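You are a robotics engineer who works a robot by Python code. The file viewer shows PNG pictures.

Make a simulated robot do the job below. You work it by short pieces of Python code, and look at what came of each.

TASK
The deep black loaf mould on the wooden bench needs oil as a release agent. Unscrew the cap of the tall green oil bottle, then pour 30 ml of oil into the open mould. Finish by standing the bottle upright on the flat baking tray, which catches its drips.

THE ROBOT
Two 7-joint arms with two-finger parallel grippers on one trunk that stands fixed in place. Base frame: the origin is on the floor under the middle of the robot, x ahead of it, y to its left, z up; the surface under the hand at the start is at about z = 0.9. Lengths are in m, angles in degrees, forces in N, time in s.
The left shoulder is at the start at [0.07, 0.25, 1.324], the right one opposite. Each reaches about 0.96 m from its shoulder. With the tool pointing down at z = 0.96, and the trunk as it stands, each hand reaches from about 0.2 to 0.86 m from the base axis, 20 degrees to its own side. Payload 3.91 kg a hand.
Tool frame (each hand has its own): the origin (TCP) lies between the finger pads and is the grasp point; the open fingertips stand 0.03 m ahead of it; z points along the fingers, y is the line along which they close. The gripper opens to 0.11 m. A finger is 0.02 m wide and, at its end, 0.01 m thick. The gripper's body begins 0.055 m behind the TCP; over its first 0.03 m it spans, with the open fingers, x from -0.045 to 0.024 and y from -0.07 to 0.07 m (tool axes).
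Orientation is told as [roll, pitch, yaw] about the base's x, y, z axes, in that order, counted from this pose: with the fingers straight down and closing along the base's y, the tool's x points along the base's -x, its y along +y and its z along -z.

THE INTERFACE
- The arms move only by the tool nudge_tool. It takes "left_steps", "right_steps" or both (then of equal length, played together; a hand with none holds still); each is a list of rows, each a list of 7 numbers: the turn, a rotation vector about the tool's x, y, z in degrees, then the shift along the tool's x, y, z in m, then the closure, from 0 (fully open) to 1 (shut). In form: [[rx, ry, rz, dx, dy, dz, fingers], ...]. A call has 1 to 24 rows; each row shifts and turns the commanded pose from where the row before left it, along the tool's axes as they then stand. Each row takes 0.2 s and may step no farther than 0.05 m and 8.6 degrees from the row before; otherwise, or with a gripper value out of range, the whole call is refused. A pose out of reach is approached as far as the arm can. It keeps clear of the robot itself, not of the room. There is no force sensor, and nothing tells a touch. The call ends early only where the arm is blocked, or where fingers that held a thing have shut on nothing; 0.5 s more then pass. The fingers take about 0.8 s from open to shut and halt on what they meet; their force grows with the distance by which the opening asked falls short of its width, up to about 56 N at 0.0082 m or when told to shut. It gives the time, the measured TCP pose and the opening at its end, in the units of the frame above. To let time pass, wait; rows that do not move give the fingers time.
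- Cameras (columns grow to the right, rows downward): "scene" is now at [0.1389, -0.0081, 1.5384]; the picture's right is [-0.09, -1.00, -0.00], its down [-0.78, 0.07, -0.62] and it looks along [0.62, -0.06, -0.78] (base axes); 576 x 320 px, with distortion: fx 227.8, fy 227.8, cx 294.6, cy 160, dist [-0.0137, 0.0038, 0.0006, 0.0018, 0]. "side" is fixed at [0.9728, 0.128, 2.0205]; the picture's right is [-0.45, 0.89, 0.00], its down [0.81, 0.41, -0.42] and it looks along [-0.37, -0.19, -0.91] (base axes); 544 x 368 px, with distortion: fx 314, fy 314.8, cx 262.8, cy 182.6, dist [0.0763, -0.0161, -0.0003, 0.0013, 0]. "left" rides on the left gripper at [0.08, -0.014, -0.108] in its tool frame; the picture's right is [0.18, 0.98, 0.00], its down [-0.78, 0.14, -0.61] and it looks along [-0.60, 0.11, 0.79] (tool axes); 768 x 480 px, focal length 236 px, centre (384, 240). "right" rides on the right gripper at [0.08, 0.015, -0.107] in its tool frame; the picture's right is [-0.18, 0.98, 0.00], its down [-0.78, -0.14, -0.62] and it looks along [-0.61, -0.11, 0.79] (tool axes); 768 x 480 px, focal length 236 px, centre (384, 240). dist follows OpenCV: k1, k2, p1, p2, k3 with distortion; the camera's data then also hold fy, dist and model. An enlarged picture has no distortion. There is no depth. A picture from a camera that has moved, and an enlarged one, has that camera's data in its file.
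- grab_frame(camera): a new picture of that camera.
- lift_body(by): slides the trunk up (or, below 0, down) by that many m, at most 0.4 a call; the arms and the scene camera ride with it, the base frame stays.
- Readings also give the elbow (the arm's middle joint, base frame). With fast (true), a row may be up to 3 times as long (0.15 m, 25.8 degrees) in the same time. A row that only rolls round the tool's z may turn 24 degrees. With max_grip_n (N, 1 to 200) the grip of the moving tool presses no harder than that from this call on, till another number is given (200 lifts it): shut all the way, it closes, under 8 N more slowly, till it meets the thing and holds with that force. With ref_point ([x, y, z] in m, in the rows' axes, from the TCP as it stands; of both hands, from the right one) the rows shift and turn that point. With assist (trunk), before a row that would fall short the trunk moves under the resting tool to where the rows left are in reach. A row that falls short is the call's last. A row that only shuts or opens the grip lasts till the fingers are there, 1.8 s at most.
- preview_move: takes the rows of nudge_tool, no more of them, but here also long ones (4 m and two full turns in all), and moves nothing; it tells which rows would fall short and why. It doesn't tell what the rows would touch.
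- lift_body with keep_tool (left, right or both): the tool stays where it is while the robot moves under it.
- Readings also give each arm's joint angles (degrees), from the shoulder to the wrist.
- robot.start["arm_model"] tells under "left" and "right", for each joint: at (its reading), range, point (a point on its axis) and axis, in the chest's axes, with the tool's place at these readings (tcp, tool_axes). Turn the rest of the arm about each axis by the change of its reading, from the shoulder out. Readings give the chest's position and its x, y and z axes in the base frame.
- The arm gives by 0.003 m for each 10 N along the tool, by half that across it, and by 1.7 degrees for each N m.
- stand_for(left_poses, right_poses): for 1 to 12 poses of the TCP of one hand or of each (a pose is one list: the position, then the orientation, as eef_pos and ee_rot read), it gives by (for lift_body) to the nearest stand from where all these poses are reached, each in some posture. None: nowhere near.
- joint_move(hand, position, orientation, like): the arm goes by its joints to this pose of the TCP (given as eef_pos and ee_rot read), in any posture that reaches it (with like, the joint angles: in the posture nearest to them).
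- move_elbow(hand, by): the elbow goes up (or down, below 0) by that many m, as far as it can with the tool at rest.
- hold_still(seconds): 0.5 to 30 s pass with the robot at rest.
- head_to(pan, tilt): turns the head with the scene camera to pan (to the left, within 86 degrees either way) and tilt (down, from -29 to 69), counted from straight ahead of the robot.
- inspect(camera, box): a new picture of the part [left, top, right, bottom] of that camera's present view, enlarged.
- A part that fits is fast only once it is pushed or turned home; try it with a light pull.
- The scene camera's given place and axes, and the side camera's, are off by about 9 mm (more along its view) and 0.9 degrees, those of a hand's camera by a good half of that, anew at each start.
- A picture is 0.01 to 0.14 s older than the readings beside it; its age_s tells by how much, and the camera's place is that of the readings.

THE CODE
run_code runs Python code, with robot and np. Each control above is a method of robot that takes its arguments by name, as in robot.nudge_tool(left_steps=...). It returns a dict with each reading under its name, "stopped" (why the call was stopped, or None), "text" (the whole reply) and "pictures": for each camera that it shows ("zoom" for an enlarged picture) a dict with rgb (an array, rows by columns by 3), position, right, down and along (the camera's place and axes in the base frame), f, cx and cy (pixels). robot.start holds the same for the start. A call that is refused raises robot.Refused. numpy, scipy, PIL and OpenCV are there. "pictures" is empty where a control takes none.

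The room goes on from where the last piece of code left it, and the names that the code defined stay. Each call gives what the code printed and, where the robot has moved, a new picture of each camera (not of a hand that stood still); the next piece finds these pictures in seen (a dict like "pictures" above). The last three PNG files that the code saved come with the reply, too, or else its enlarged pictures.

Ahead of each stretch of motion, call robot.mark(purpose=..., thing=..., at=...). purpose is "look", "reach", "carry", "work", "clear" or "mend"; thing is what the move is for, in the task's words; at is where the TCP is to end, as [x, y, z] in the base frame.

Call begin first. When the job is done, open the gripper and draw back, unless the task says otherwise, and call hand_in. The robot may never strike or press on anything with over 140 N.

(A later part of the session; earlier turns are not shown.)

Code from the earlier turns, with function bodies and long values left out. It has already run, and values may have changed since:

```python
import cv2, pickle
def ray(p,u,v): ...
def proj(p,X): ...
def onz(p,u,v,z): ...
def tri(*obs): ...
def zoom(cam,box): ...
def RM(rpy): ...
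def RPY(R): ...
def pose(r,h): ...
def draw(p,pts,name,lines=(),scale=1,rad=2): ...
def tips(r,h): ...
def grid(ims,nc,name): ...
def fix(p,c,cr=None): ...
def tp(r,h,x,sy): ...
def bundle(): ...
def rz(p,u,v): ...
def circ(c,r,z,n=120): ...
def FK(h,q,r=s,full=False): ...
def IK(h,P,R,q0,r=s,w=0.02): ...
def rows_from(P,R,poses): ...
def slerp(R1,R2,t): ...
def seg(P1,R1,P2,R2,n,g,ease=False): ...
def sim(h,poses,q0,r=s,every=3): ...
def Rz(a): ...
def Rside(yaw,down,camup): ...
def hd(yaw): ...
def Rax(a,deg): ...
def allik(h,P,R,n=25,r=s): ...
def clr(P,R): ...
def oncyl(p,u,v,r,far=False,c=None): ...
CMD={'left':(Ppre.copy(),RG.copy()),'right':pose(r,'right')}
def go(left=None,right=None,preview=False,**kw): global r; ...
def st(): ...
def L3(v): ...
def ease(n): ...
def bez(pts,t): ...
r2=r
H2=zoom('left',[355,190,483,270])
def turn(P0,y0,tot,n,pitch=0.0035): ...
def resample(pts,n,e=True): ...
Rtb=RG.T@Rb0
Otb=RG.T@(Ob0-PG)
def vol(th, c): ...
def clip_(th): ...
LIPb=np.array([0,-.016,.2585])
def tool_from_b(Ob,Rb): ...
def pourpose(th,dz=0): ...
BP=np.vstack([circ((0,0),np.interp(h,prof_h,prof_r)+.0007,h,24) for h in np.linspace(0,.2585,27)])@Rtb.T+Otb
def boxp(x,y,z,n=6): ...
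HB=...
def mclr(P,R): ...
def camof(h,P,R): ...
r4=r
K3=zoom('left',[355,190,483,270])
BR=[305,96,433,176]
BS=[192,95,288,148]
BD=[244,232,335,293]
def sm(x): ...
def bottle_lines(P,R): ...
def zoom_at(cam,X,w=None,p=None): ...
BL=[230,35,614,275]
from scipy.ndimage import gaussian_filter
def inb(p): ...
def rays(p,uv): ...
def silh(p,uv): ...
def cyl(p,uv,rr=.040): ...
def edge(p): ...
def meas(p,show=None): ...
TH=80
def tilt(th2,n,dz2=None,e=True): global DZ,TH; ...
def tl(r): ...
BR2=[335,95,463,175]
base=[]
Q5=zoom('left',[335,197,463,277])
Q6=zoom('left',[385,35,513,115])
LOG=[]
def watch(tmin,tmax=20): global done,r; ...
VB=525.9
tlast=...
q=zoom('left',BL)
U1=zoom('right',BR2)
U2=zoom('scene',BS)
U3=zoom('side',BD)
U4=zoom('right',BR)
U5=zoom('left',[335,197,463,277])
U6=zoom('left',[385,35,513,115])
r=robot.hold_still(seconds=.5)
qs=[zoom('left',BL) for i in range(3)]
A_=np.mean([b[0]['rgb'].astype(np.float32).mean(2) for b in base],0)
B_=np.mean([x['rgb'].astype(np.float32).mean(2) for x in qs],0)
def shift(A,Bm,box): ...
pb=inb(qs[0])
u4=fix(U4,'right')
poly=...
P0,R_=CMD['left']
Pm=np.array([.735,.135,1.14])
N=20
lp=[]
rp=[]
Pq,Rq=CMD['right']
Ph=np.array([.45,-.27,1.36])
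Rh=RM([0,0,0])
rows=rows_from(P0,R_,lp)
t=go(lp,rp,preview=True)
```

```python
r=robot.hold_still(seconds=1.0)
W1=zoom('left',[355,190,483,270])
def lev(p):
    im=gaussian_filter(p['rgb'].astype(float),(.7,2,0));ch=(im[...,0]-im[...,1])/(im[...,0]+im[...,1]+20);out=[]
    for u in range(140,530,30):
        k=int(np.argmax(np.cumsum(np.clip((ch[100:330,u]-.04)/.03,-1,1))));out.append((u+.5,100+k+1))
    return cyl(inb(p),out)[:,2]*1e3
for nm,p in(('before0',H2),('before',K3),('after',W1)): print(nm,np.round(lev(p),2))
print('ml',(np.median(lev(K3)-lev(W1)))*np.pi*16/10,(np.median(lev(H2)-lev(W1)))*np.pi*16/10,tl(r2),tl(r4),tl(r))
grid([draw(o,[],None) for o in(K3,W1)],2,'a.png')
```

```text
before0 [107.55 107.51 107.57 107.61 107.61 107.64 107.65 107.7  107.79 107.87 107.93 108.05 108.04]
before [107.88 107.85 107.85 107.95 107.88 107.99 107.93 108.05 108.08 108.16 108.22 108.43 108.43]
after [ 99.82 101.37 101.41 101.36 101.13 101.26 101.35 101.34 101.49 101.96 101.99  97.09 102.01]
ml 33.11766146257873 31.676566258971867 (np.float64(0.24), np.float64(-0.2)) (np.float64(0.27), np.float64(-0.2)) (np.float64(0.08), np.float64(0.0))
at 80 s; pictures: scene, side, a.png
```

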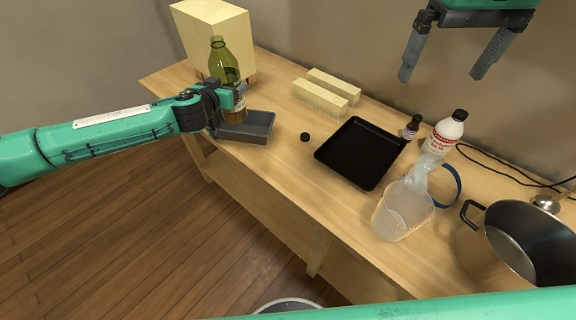

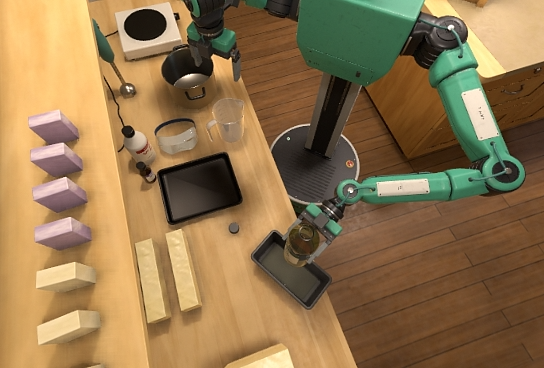

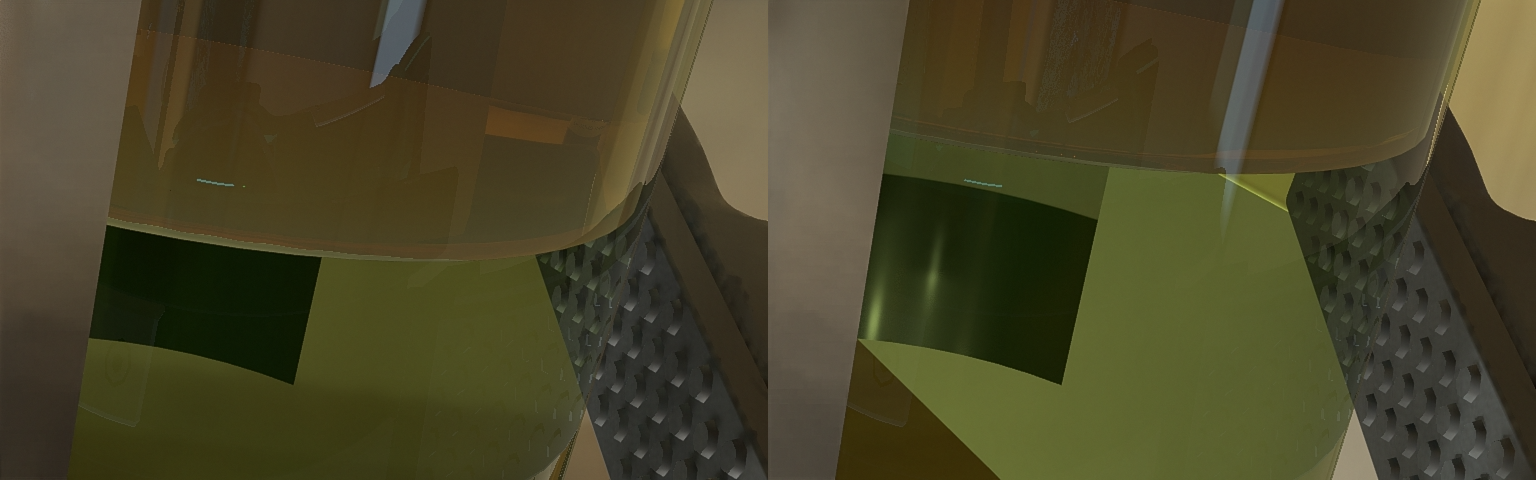

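```python
P0,R_=CMD['left'];YT=-42;Rt=Rz(YT)@Rtb.T
Bt=np.array([.640,-.287]);Pt=np.r_[Bt,1.023]-hd(YT)*.0068
Pa=Pt+[0,0,.010];N=19;lp=[]
pts=resample([bez([P0,P0+(Pt-P0)*[.6,.6,0],Pt+[0,0,.115],Pt+[0,0,.07],Pa],t) for t in np.linspace(0,1,80)],N)
for i,p in enumerate(pts): lp.append((p,slerp(R_,Rt,sm((i+1)/15)),1))
lp+=[(Pt+[0,0,z],Rt,1) for z in(.005,.002,0)]
print([mclr(P,R)[0] for P,R,g in lp][:10]);print(pts[-7:])
sim('left',lp,r['left_joint angles'],r,every=5)
t=go(lp,preview=True);print(t)
if t.startswith('every'):
    robot.mark(purpose='carry',thing='tall green oil bottle',at=L3(Pt))
    go(lp);st()
    X1=zoom_at('right',np.r_[Bt,.91]);X2=zoom_at('scene',np.r_[Bt,.95]);X3=zoom_at('side',np.r_[Bt,.95]);X4=zoom('left',[355,190,483,270])
    grid([draw(o,[],None) for o in(X1,X2,X3,X4)],2,'a.png')
```

```text
[np.float64(0.046), np.float64(0.046), np.float64(0.046), np.float64(0.046), np.float64(0.046), np.float64(0.045), np.float64(0.045), np.float64(0.054), np.float64(0.08), np.float64(0.111)]
[[ 0.6507 -0.2169  1.1202]
 [ 0.6441 -0.2442  1.1101]
 [ 0.639  -0.2657  1.0953]
 [ 0.6361 -0.2777  1.076 ]
 [ 0.6351 -0.2817  1.0576]
 [ 0.635  -0.2824  1.043 ]
 [ 0.6349 -0.2824  1.033 ]]
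4 [0.713 0.044 1.14 ] [ 75.  34. -91. 103.   1. -46.  84.] 0.0 elb [0.4  0.46 1.23] wr [0.55 0.12 1.19]
9 [ 0.674 -0.119  1.135] [ 75.  17. -92.  96.   1. -45.  82.] 0.0 elb [0.44 0.35 1.22] wr [ 0.53 -0.01  1.18]
14 [ 0.639 -0.266  1.095] [ 71.  -1. -94.  81.  -3. -42.  82.] 0.0 elb [0.45 0.22 1.19] wr [ 0.5  -0.14  1.14]
19 [ 0.635 -0.282  1.028] [ 64.  -5. -95.  73. -13. -39.  86.] 0.0 elb [0.43 0.2  1.15] wr [ 0.5  -0.16  1.08]
21 [ 0.635 -0.282  1.023] [ 63.  -5. -95.  73. -13. -38.  87.] 0.0 elb [0.42 0.2  1.14] wr [ 0.5  -0.16  1.07]
every row is in reach
t 84.6 chest [0.0034, -0.0022, 1.3243]
left [ 0.6356 -0.2824  1.0281] [0.2, -75.0, -42.1] w 0.0803 err [0.0007 0.     0.0051] [ 0.04 -0.03  0.09] 
   q [63.3, -4.5, -94.5, 73.9, -12.8, -39.1, 86.1] elb [0.4242, 0.1978, 1.1428]
right [ 0.4484 -0.2707  1.3619] [0.3, 0.1, 0.4] w 0.11 err [-0.0016 -0.0007  0.0019] [0.3 0.1 0.4] 
   q [123.3, 57.6, -92.0, 116.8, -61.8, 104.6, -117.7] elb [0.2629, -0.5776, 1.4521]
at 85 s; pictures: scene, left, side, a.png
```

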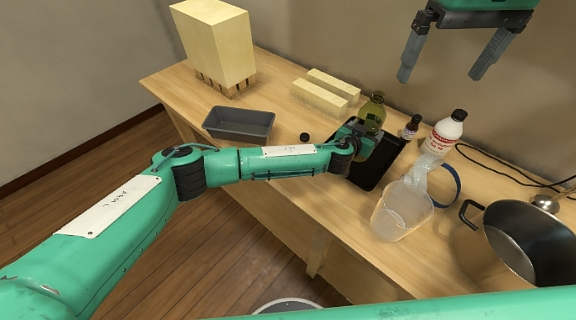

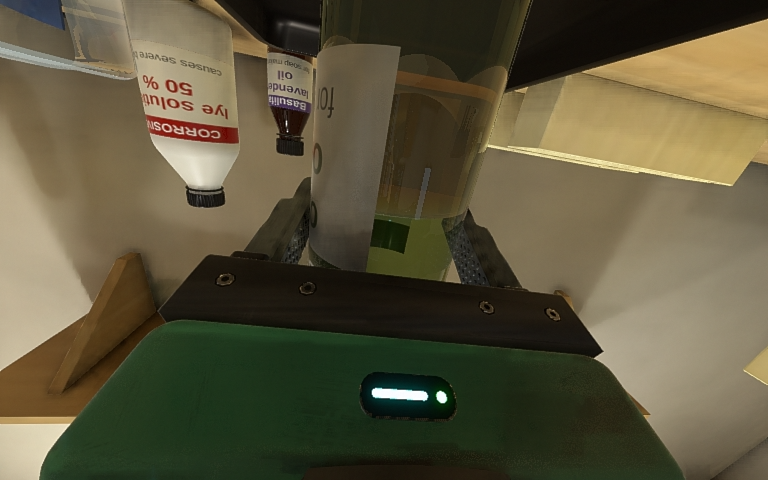

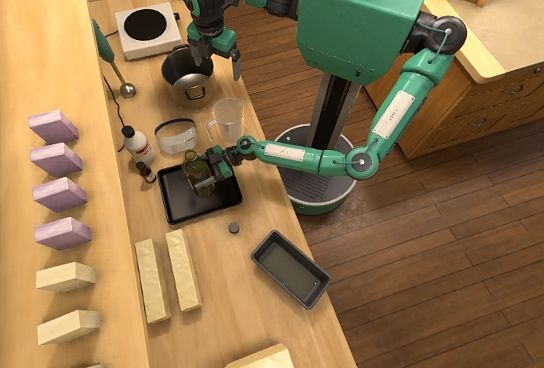

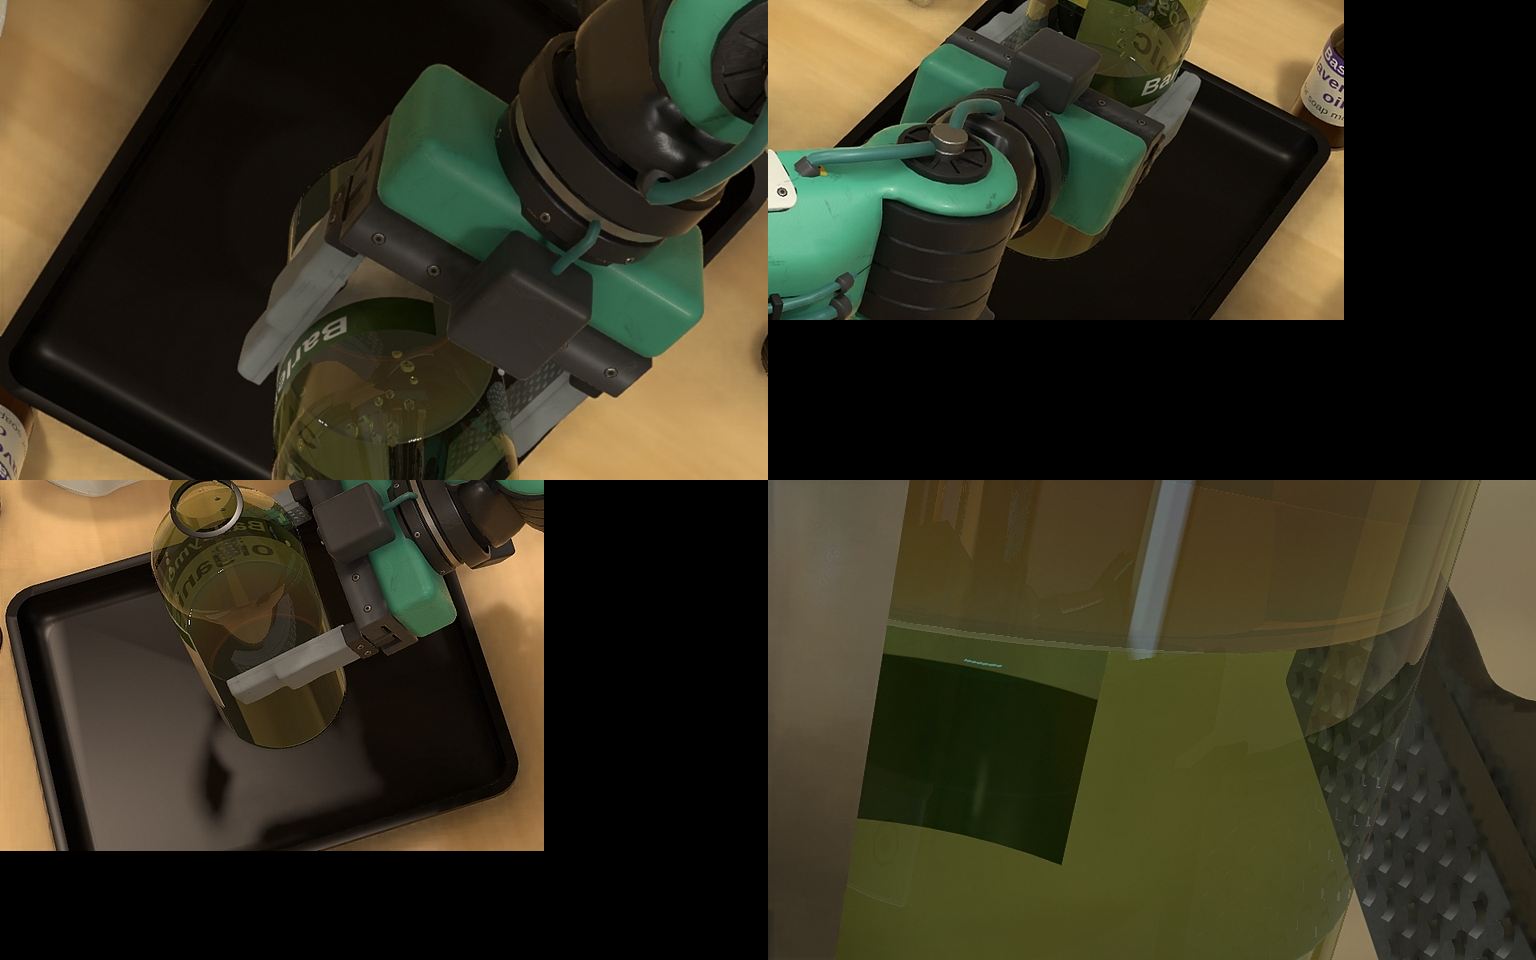

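```python
P0,R_=CMD['left'];P1=P0+[0,0,.004];Pe=P1-hd(YT)*.17+[0,0,.08]
lp=[(P1,R_,.3),(P1,R_,0)]+[(bez([P1,P1-hd(YT)*.09+[0,0,.025],Pe],t),R_,0) for t in ease(9)]
t=go(lp,preview=True);print(t)
if t.startswith('every'):
    robot.mark(purpose='clear',thing='tall green oil bottle',at=L3(Pe))
    go(lp);st()
    Y1=zoom('side',[240,220,340,320]);Y2=zoom('scene',[300,80,470,190]);Y3=zoom_at('left',np.r_[Bt,1.05],300);Y4=zoom('side',[130,140,270,235])
    grid([draw(o,[],None) for o in(Y1,Y2,Y3,Y4)],2,'a.png')
```

```text
every row is in reach
t 87.4 chest [0.0052, -0.0016, 1.3235]
left [ 0.5098 -0.1682  1.1071] [0.0, -74.7, -42.0] w 0.11 err [0.0012 0.0005 0.0001] [ 0.2   0.22 -0.  ] 
   q [66.9, 13.0, -95.3, 114.3, -7.7, -61.5, 81.5] elb [0.431, 0.3191, 1.1684]
right [ 0.4489 -0.2712  1.3628] [0.3, 0.2, 0.3] w 0.11 err [-0.0011 -0.0012  0.0028] [0.3 0.2 0.3] 
   q [123.4, 57.7, -92.0, 116.7, -61.7, 104.8, -117.8] elb [0.2636, -0.5759, 1.4492]
at 87 s; pictures: scene, left, side, a.png
```

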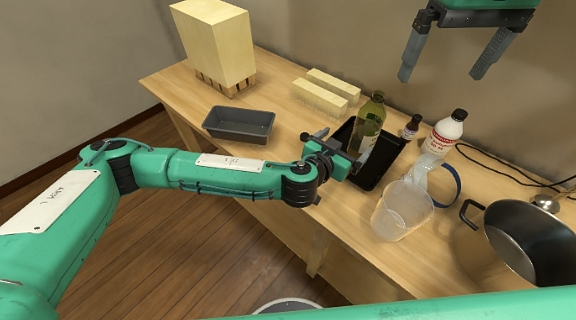

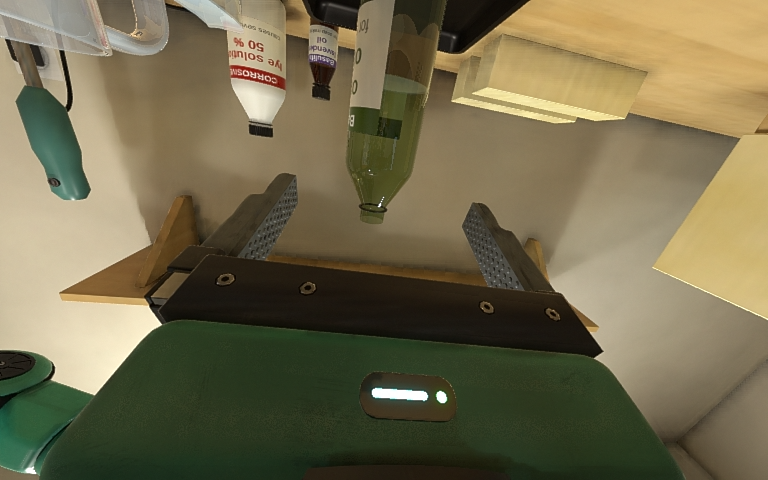

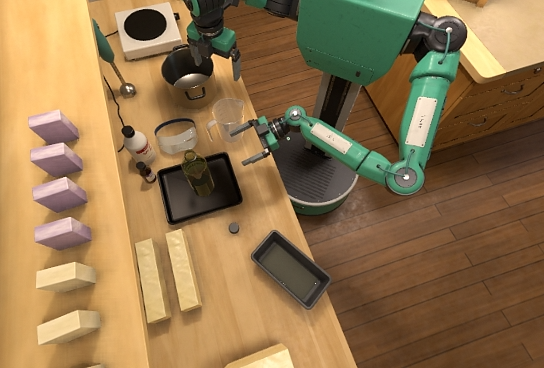

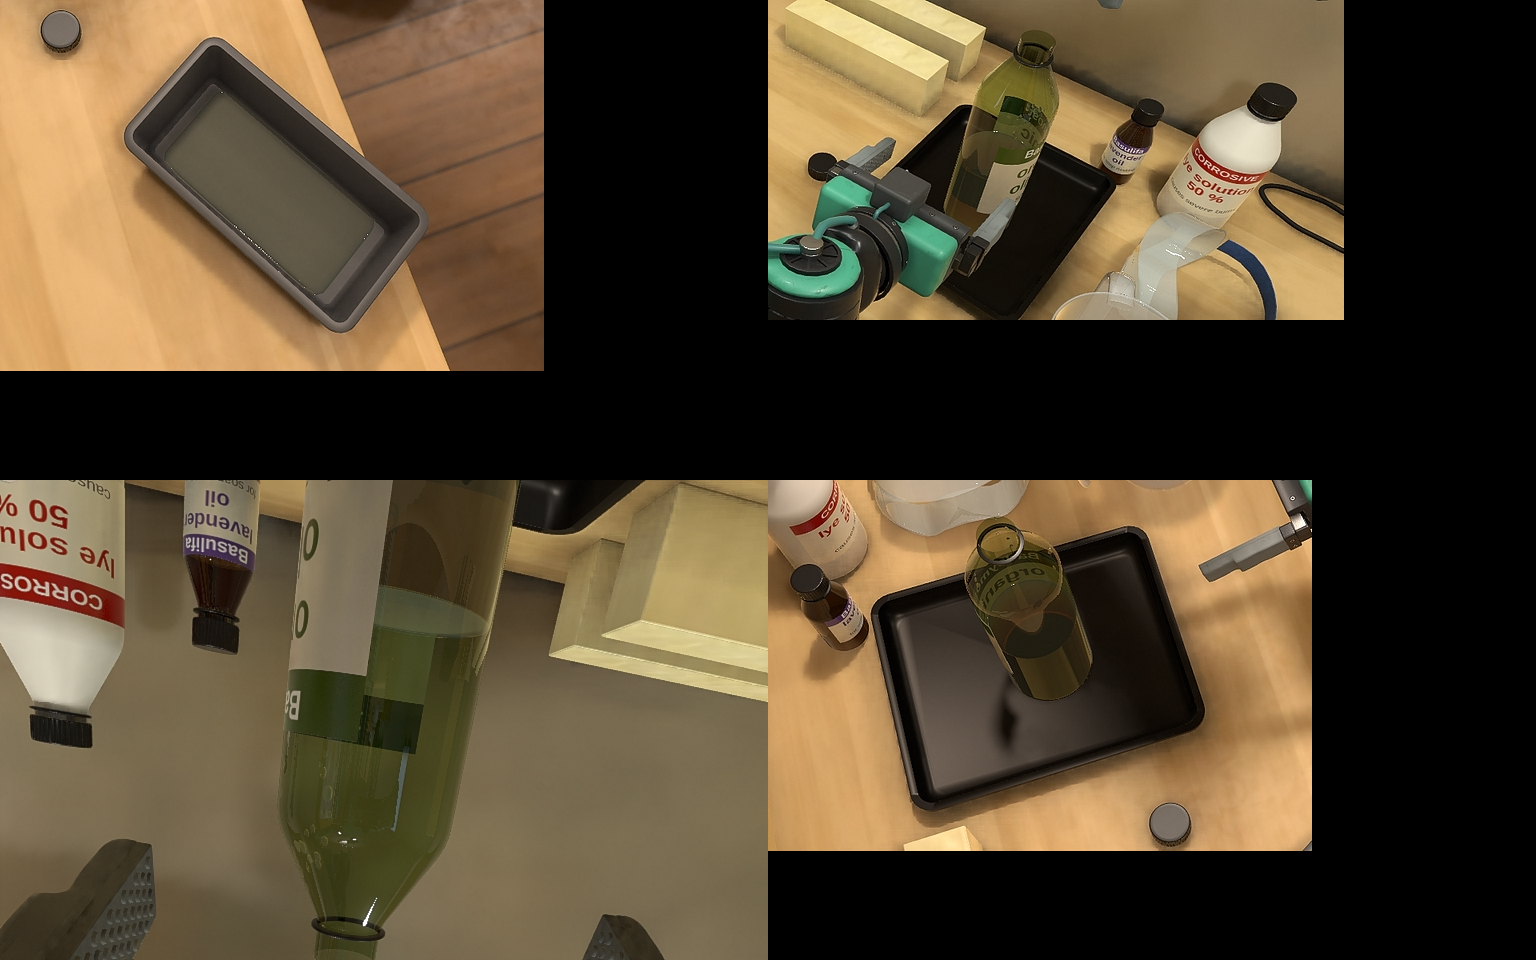

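Request:
hand_in()

```text
Handed in.
```

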